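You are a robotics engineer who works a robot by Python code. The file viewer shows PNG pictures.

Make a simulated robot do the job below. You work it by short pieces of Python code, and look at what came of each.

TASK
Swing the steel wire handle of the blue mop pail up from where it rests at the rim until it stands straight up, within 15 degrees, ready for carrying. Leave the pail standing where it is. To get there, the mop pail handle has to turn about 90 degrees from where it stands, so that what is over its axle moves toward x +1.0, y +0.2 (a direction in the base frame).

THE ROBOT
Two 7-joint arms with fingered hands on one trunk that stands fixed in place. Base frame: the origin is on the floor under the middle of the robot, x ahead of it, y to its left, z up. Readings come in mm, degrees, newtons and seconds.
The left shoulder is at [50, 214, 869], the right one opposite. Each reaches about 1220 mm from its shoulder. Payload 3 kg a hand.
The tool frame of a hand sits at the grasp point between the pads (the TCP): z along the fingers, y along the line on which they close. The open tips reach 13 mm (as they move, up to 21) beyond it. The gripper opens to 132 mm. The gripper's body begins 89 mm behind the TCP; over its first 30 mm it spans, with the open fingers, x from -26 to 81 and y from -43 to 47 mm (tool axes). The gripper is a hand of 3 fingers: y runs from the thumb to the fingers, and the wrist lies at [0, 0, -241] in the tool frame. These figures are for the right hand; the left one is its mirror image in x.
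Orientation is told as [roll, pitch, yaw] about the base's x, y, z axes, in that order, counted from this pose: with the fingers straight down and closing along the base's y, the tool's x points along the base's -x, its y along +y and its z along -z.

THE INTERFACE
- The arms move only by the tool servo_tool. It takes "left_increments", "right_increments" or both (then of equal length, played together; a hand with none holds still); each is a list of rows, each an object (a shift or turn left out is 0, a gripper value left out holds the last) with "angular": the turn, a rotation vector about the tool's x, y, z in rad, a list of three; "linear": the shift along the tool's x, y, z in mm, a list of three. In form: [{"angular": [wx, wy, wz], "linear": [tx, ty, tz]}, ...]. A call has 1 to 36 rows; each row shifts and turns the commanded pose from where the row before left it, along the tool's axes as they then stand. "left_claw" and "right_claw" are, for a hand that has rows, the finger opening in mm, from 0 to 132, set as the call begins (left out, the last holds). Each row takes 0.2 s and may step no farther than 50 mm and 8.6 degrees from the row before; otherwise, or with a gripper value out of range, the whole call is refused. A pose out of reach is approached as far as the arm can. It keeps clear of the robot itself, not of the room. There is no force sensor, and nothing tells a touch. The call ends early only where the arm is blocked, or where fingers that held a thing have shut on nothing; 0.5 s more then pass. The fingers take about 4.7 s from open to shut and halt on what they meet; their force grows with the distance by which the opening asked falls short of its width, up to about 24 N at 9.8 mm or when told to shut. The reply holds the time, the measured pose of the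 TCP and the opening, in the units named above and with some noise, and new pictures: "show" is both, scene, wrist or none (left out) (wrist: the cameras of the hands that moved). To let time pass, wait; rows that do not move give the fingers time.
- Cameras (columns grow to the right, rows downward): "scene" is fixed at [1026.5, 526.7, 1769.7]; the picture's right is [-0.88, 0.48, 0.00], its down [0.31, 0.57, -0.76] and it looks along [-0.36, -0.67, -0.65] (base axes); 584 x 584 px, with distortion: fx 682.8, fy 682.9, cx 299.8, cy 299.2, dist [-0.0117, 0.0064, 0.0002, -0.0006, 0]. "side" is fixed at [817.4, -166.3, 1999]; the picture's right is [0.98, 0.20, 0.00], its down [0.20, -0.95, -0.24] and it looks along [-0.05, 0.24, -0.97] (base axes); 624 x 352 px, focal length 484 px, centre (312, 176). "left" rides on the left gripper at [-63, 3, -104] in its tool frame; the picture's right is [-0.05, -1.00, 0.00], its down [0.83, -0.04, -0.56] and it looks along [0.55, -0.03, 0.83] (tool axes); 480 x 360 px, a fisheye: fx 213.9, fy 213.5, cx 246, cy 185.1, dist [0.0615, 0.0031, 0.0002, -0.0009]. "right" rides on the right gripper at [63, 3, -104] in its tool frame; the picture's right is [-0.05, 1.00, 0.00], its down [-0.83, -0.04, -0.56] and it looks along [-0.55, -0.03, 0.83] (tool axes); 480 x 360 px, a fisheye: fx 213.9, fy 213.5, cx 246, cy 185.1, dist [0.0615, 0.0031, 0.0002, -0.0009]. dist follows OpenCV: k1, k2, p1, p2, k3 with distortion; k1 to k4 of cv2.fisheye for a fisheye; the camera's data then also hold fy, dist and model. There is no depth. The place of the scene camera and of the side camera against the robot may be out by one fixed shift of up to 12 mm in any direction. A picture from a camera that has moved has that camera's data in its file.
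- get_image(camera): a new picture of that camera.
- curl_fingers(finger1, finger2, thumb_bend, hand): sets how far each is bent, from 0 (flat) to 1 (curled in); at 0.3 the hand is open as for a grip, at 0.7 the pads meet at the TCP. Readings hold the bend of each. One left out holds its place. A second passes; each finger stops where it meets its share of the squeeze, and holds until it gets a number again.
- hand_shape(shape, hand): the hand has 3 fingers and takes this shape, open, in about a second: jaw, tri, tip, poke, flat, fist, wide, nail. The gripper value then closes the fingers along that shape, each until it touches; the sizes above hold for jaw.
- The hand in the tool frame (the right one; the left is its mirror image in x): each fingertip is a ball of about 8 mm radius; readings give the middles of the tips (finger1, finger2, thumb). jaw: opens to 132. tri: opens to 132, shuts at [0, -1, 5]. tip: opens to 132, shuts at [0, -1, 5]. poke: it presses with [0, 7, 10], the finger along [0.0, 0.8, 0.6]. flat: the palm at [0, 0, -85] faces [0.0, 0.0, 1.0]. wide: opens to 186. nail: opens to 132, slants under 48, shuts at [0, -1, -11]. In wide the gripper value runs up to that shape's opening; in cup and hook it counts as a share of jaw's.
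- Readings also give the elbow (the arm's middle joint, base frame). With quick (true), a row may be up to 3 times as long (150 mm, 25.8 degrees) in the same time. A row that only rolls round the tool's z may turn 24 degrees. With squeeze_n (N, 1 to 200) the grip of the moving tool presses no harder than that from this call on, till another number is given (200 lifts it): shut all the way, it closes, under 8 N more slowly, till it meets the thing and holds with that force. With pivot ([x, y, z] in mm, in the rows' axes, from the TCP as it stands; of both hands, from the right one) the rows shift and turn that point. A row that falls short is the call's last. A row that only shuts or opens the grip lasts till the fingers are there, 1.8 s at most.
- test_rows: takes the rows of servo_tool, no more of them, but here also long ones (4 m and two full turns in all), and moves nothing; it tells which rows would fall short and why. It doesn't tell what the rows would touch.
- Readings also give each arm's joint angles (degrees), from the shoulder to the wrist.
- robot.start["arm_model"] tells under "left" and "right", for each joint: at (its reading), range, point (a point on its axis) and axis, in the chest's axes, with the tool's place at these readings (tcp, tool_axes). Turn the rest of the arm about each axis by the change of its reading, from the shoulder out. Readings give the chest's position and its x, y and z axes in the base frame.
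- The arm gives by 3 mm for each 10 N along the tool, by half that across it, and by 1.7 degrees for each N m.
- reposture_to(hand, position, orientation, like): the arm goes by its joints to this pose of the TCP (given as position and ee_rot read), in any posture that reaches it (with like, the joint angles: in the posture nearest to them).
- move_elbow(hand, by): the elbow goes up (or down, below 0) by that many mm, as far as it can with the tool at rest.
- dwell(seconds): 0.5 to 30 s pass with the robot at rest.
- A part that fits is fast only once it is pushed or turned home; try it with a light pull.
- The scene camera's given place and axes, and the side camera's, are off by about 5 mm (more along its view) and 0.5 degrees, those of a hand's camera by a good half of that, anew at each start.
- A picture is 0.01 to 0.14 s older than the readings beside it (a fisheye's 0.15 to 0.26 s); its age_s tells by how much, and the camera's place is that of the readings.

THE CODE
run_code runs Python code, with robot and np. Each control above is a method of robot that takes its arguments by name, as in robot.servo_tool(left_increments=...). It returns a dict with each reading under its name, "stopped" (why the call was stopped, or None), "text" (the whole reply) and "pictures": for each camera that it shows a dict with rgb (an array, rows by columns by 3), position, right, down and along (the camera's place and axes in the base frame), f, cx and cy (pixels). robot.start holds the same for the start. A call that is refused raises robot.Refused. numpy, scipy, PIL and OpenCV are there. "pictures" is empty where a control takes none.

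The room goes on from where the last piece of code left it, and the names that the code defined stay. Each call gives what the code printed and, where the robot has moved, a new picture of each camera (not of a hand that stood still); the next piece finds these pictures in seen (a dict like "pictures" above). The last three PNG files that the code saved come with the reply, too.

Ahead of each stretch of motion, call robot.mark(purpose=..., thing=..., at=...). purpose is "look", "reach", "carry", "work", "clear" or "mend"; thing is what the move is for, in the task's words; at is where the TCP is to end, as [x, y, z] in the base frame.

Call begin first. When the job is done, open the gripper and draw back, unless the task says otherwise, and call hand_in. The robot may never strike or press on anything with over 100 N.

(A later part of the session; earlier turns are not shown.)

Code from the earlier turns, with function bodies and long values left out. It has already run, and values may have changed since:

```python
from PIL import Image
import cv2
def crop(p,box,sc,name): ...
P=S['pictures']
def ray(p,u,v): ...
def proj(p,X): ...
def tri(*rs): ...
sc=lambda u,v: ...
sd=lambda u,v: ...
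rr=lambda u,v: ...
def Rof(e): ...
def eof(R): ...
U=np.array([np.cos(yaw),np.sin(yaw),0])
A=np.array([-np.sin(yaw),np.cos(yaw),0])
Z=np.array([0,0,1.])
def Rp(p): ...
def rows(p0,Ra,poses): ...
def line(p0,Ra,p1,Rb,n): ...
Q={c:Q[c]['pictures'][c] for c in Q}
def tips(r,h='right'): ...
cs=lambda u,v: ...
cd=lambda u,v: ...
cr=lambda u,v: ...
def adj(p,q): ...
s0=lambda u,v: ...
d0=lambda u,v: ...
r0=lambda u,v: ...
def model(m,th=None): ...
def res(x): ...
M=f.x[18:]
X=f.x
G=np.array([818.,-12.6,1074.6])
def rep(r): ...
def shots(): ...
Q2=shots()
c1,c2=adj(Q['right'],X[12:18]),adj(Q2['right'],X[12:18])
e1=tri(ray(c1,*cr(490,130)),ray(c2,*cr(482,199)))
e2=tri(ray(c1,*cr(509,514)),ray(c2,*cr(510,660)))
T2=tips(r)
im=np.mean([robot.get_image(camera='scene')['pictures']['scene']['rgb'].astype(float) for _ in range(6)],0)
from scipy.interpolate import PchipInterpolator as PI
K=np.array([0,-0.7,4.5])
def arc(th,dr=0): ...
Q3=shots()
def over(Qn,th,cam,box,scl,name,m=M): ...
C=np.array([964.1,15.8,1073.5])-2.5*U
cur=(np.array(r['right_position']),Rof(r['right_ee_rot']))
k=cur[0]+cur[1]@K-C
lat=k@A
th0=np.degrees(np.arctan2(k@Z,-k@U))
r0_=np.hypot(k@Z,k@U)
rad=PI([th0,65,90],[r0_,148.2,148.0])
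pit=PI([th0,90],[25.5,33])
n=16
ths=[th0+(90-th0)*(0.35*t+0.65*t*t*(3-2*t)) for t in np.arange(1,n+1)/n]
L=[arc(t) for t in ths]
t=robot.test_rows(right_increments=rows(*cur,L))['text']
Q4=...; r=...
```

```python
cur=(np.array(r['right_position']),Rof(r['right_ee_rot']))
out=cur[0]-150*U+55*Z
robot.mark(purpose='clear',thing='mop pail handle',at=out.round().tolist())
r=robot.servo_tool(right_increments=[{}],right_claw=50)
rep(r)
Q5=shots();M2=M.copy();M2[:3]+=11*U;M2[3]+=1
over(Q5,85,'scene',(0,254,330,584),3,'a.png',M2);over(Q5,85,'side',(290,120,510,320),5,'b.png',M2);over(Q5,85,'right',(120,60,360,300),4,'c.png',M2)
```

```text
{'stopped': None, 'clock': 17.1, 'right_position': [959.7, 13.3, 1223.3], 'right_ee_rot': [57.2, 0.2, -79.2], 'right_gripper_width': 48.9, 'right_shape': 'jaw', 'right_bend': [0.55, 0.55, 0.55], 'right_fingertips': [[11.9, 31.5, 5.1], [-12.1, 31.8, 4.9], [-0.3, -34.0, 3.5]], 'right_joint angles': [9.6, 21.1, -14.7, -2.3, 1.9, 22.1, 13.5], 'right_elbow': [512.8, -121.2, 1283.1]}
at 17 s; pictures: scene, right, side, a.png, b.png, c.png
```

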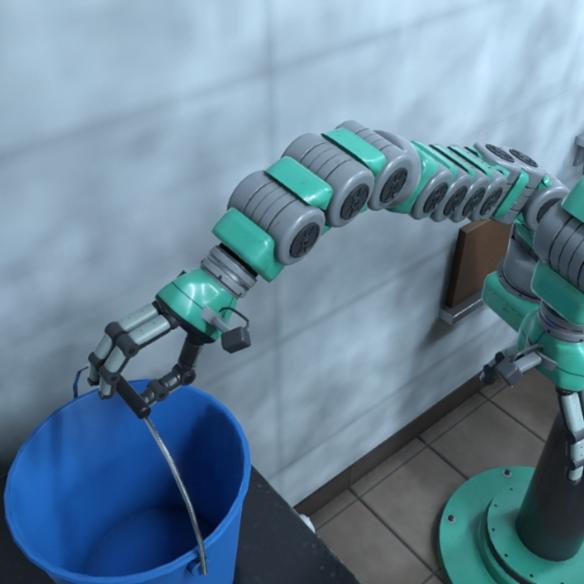

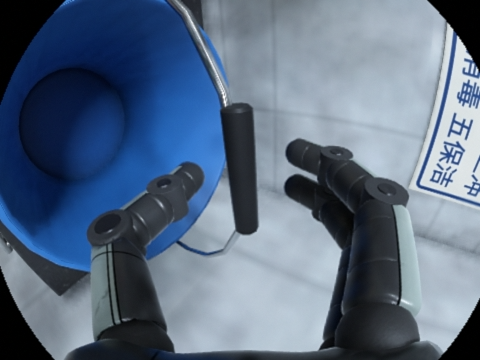

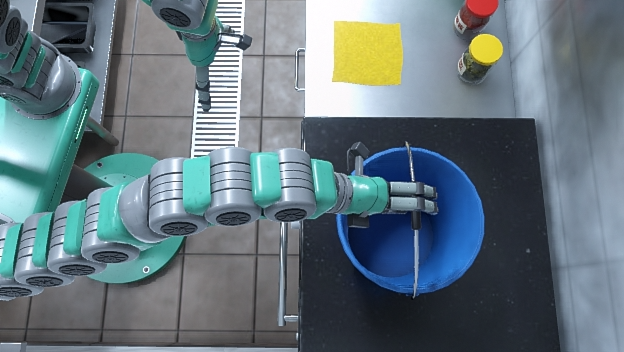

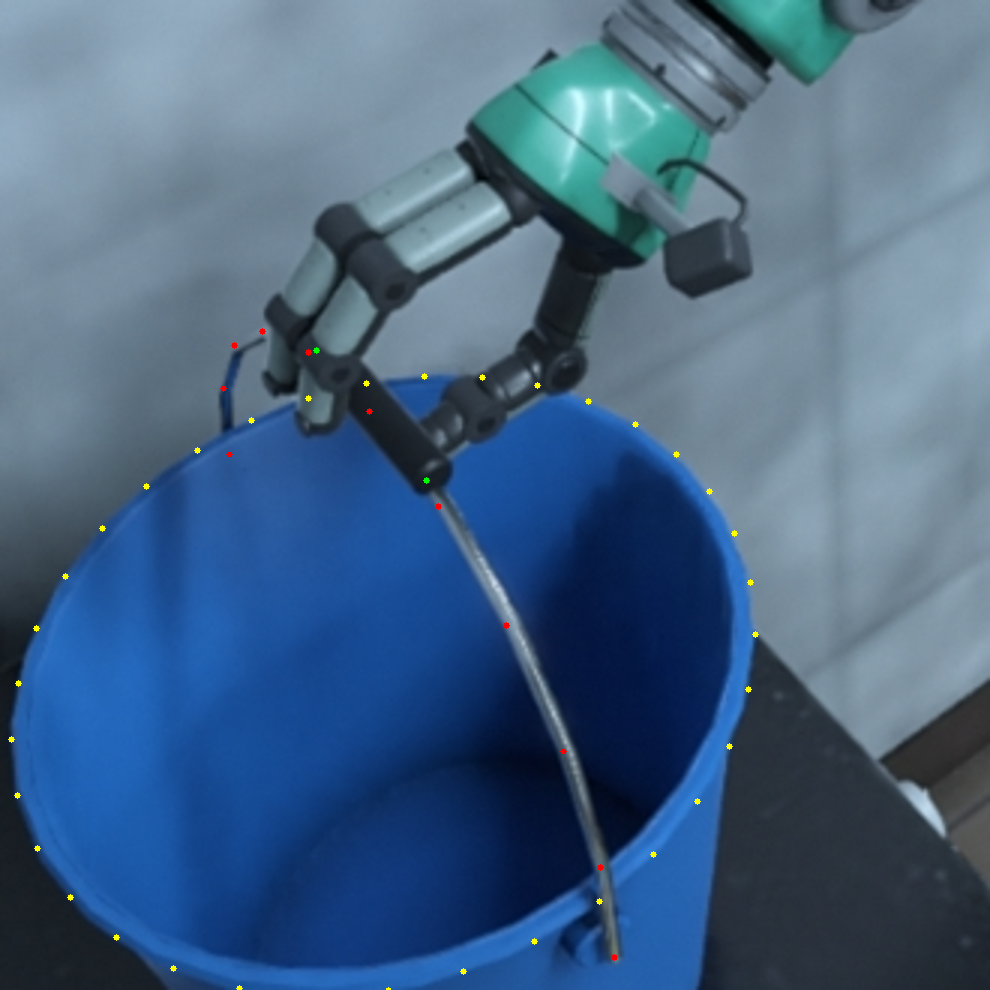

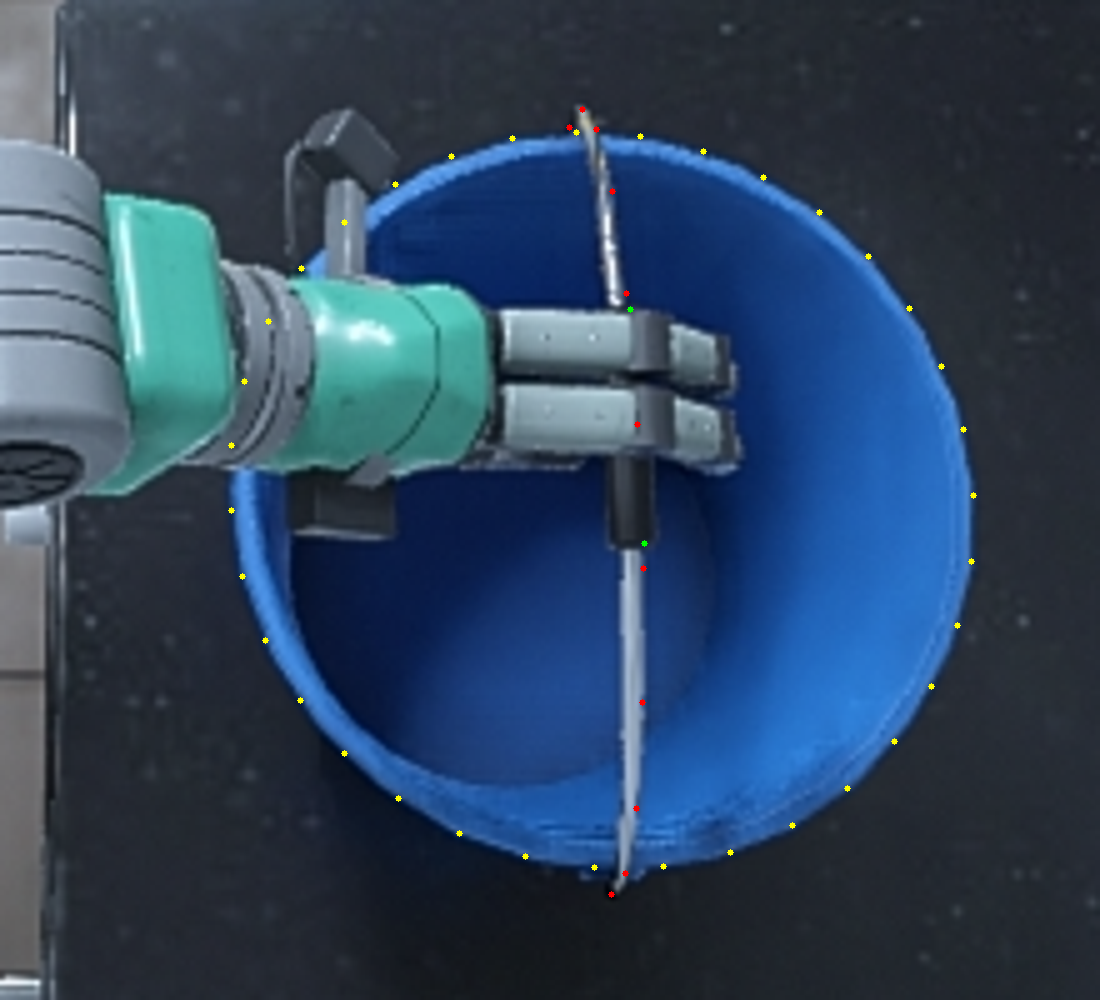

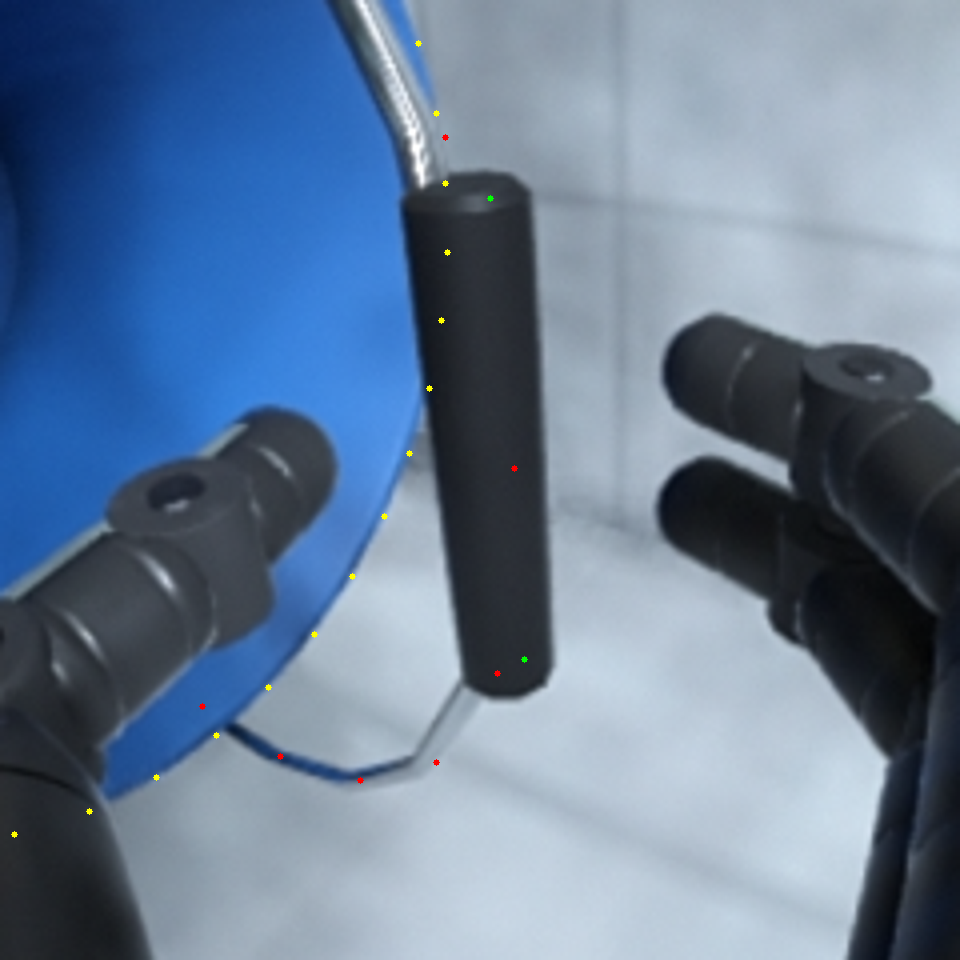

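```python
import time
time.sleep(1.0)
a=robot.get_image(camera='right');print(a['text'],a['taken'])
def edge(p):
    g=p['rgb'].astype(float).mean(2)[115:135,245:265].mean(0);mid=(g[:3].mean()+g[-4:].mean())/2
    i=np.argmax(g>mid);return 245+i-1+(mid-g[i-1])/(g[i]-g[i-1])
print(edge(Q5['right']),edge(seen['right']),edge(a['pictures']['right']))
crop(a['pictures']['right'],(120,60,360,300),4,'c.png')
```

```text
taken 
253.35687647563856 253.35617865296803 253.35814540756402
at 17 s; pictures: c.png
```

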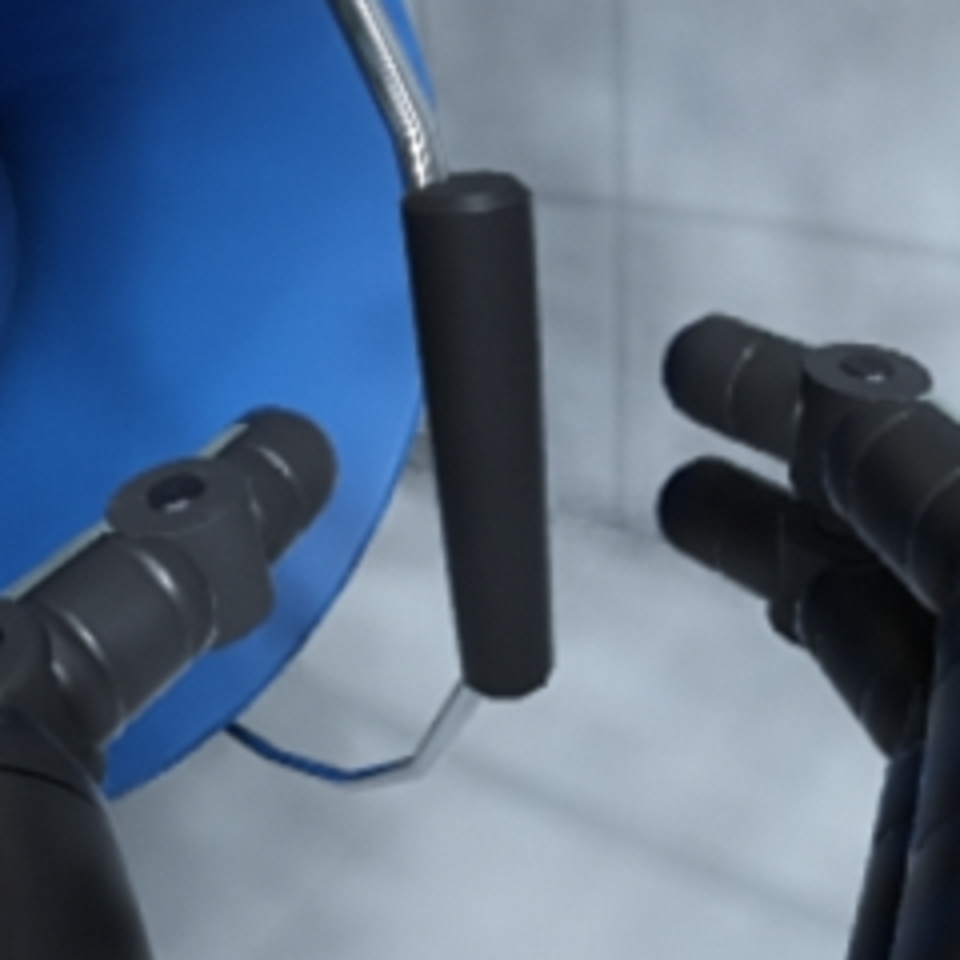

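```python
cur=(np.array(r['right_position']),Rof(r['right_ee_rot']))
L=line(cur[0],cur[1],out,cur[1],11)
t=robot.test_rows(right_increments=rows(*cur,L))['text'];print(t)
if t.startswith('every'):
    robot.mark(purpose='clear',thing='mop pail handle',at=out.round().tolist())
    r=robot.servo_tool(right_increments=rows(*cur,L),right_claw=120)
    rep(r)
    Q6=shots()
    over(Q6,83.5,'scene',(0,254,330,584),3,'a.png',M2);over(Q6,83.5,'side',(290,120,510,320),5,'b.png',M2)
    for q in(Q4,Q5,Q6):
        g=q['side']['rgb'][236:256,408:426,0].astype(float).mean(0);g=np.clip(g-60,0,None);print((g*np.arange(408,426)).sum()/g.sum())
```

```text
every row is in reach
right fingertips at the last pose, as now bent (base frame): [[829.0, 4.0, 1306.0], [834.0, -20.0, 1306.0], [796.0, -15.0, 1251.0]]
{'stopped': None, 'clock': 19.7, 'right_position': [811.2, -12.5, 1281.9], 'right_ee_rot': [57.2, 0.2, -79.3], 'right_gripper_width': 118.8, 'right_shape': 'jaw', 'right_bend': [0.34, 0.34, 0.34], 'right_fingertips': [[12.5, 68.0, 4.6], [-11.5, 67.9, 5.3], [0.5, -68.2, 3.6]], 'right_joint angles': [57.5, 15.7, -34.5, -9.7, 24.6, 27.2, 28.8], 'right_elbow': [410.4, -202.9, 1310.3]}
417.77020825979525
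415.7698095823096
415.7692900046203
at 20 s; pictures: scene, right, side, a.png, b.png
```

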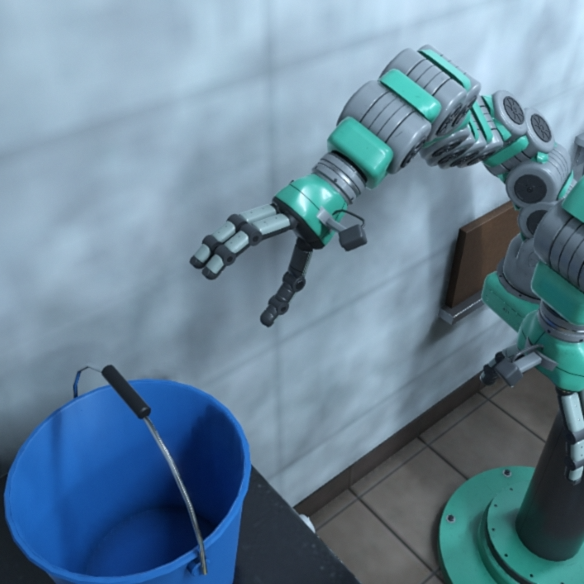

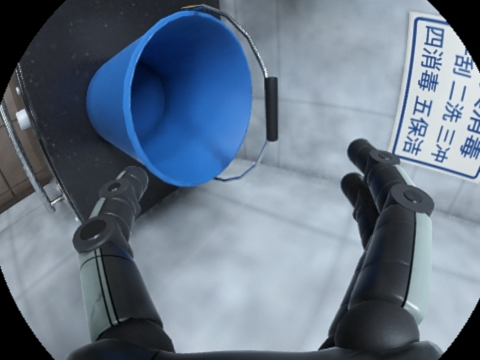

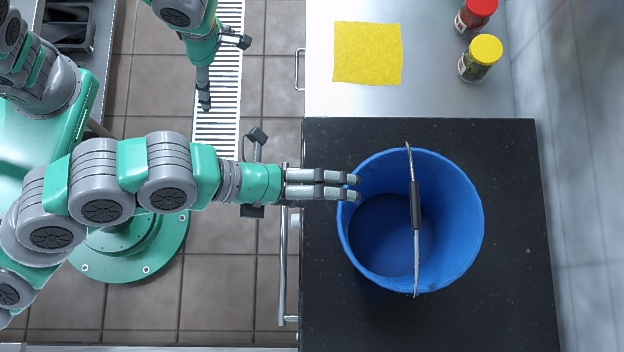

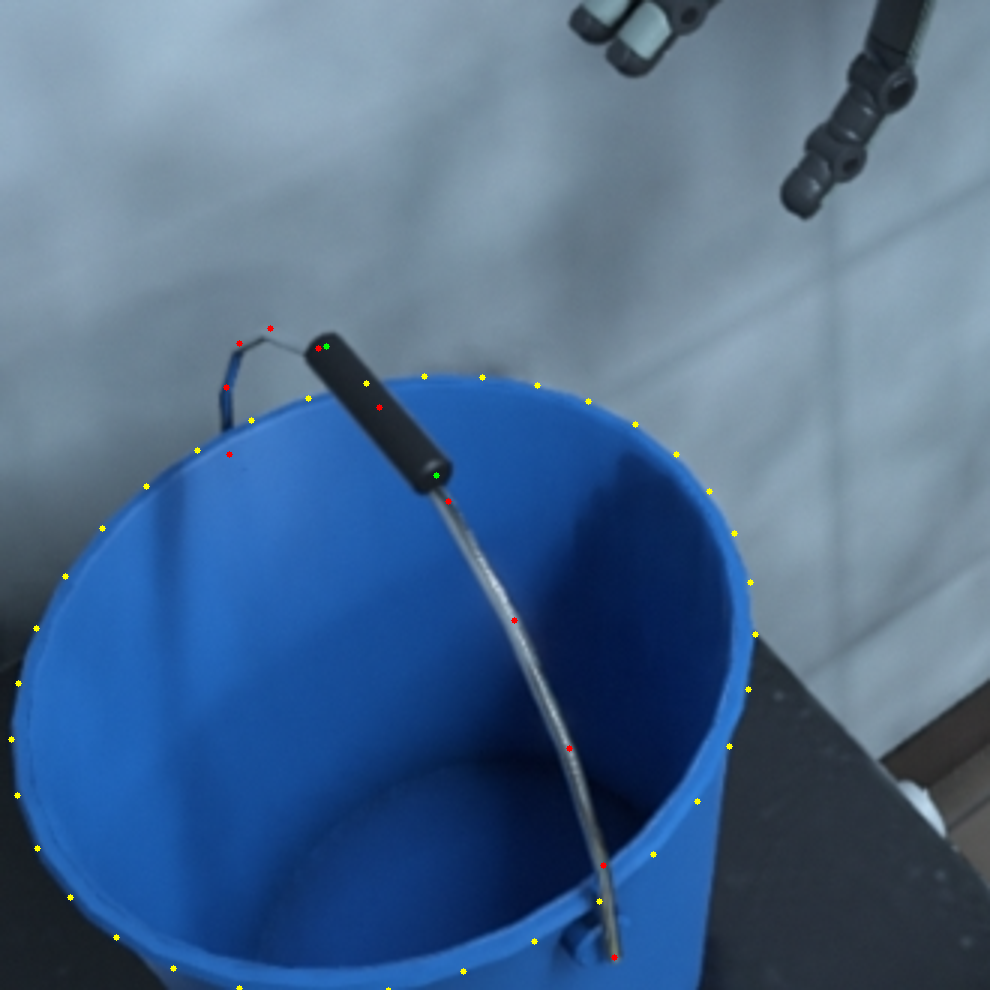

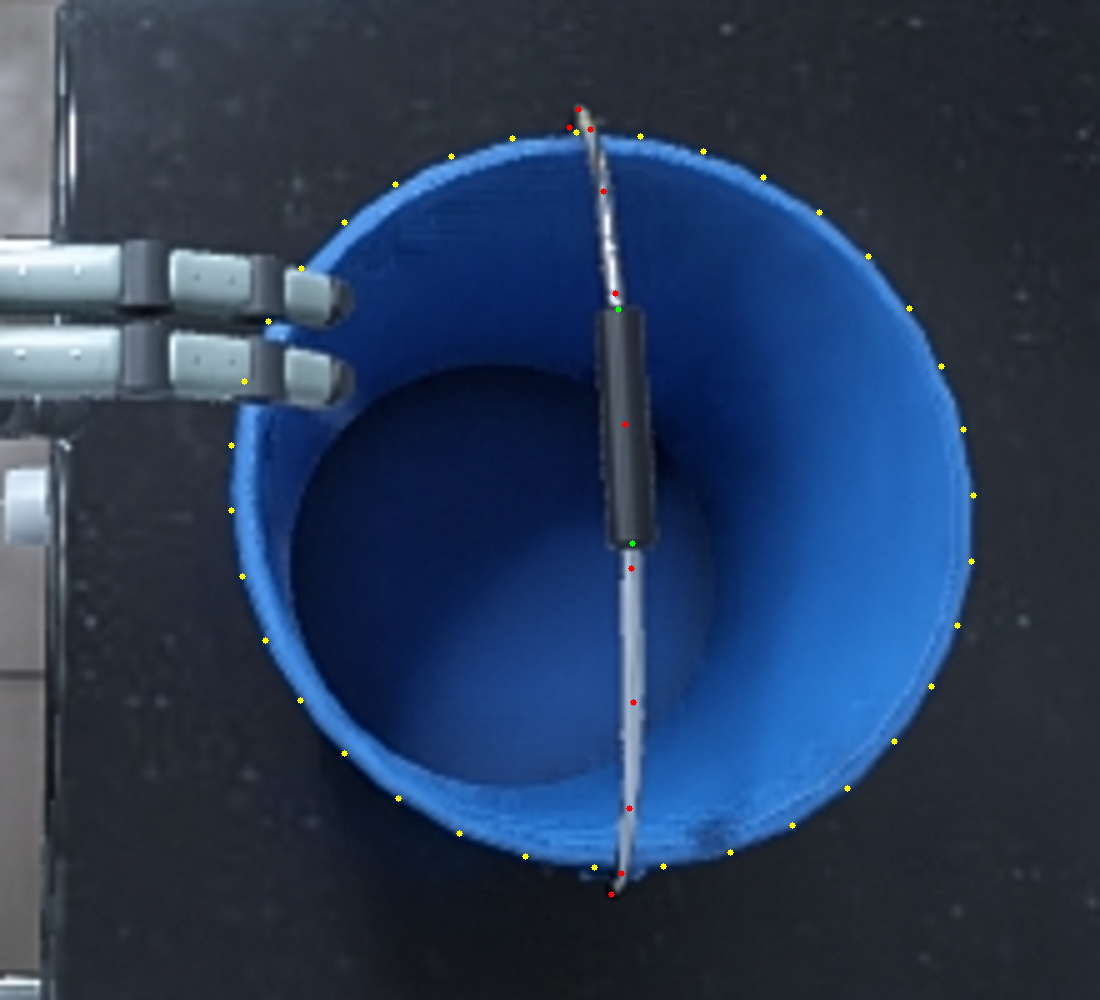

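Request:
hand_in()

```text
Handed in.
```

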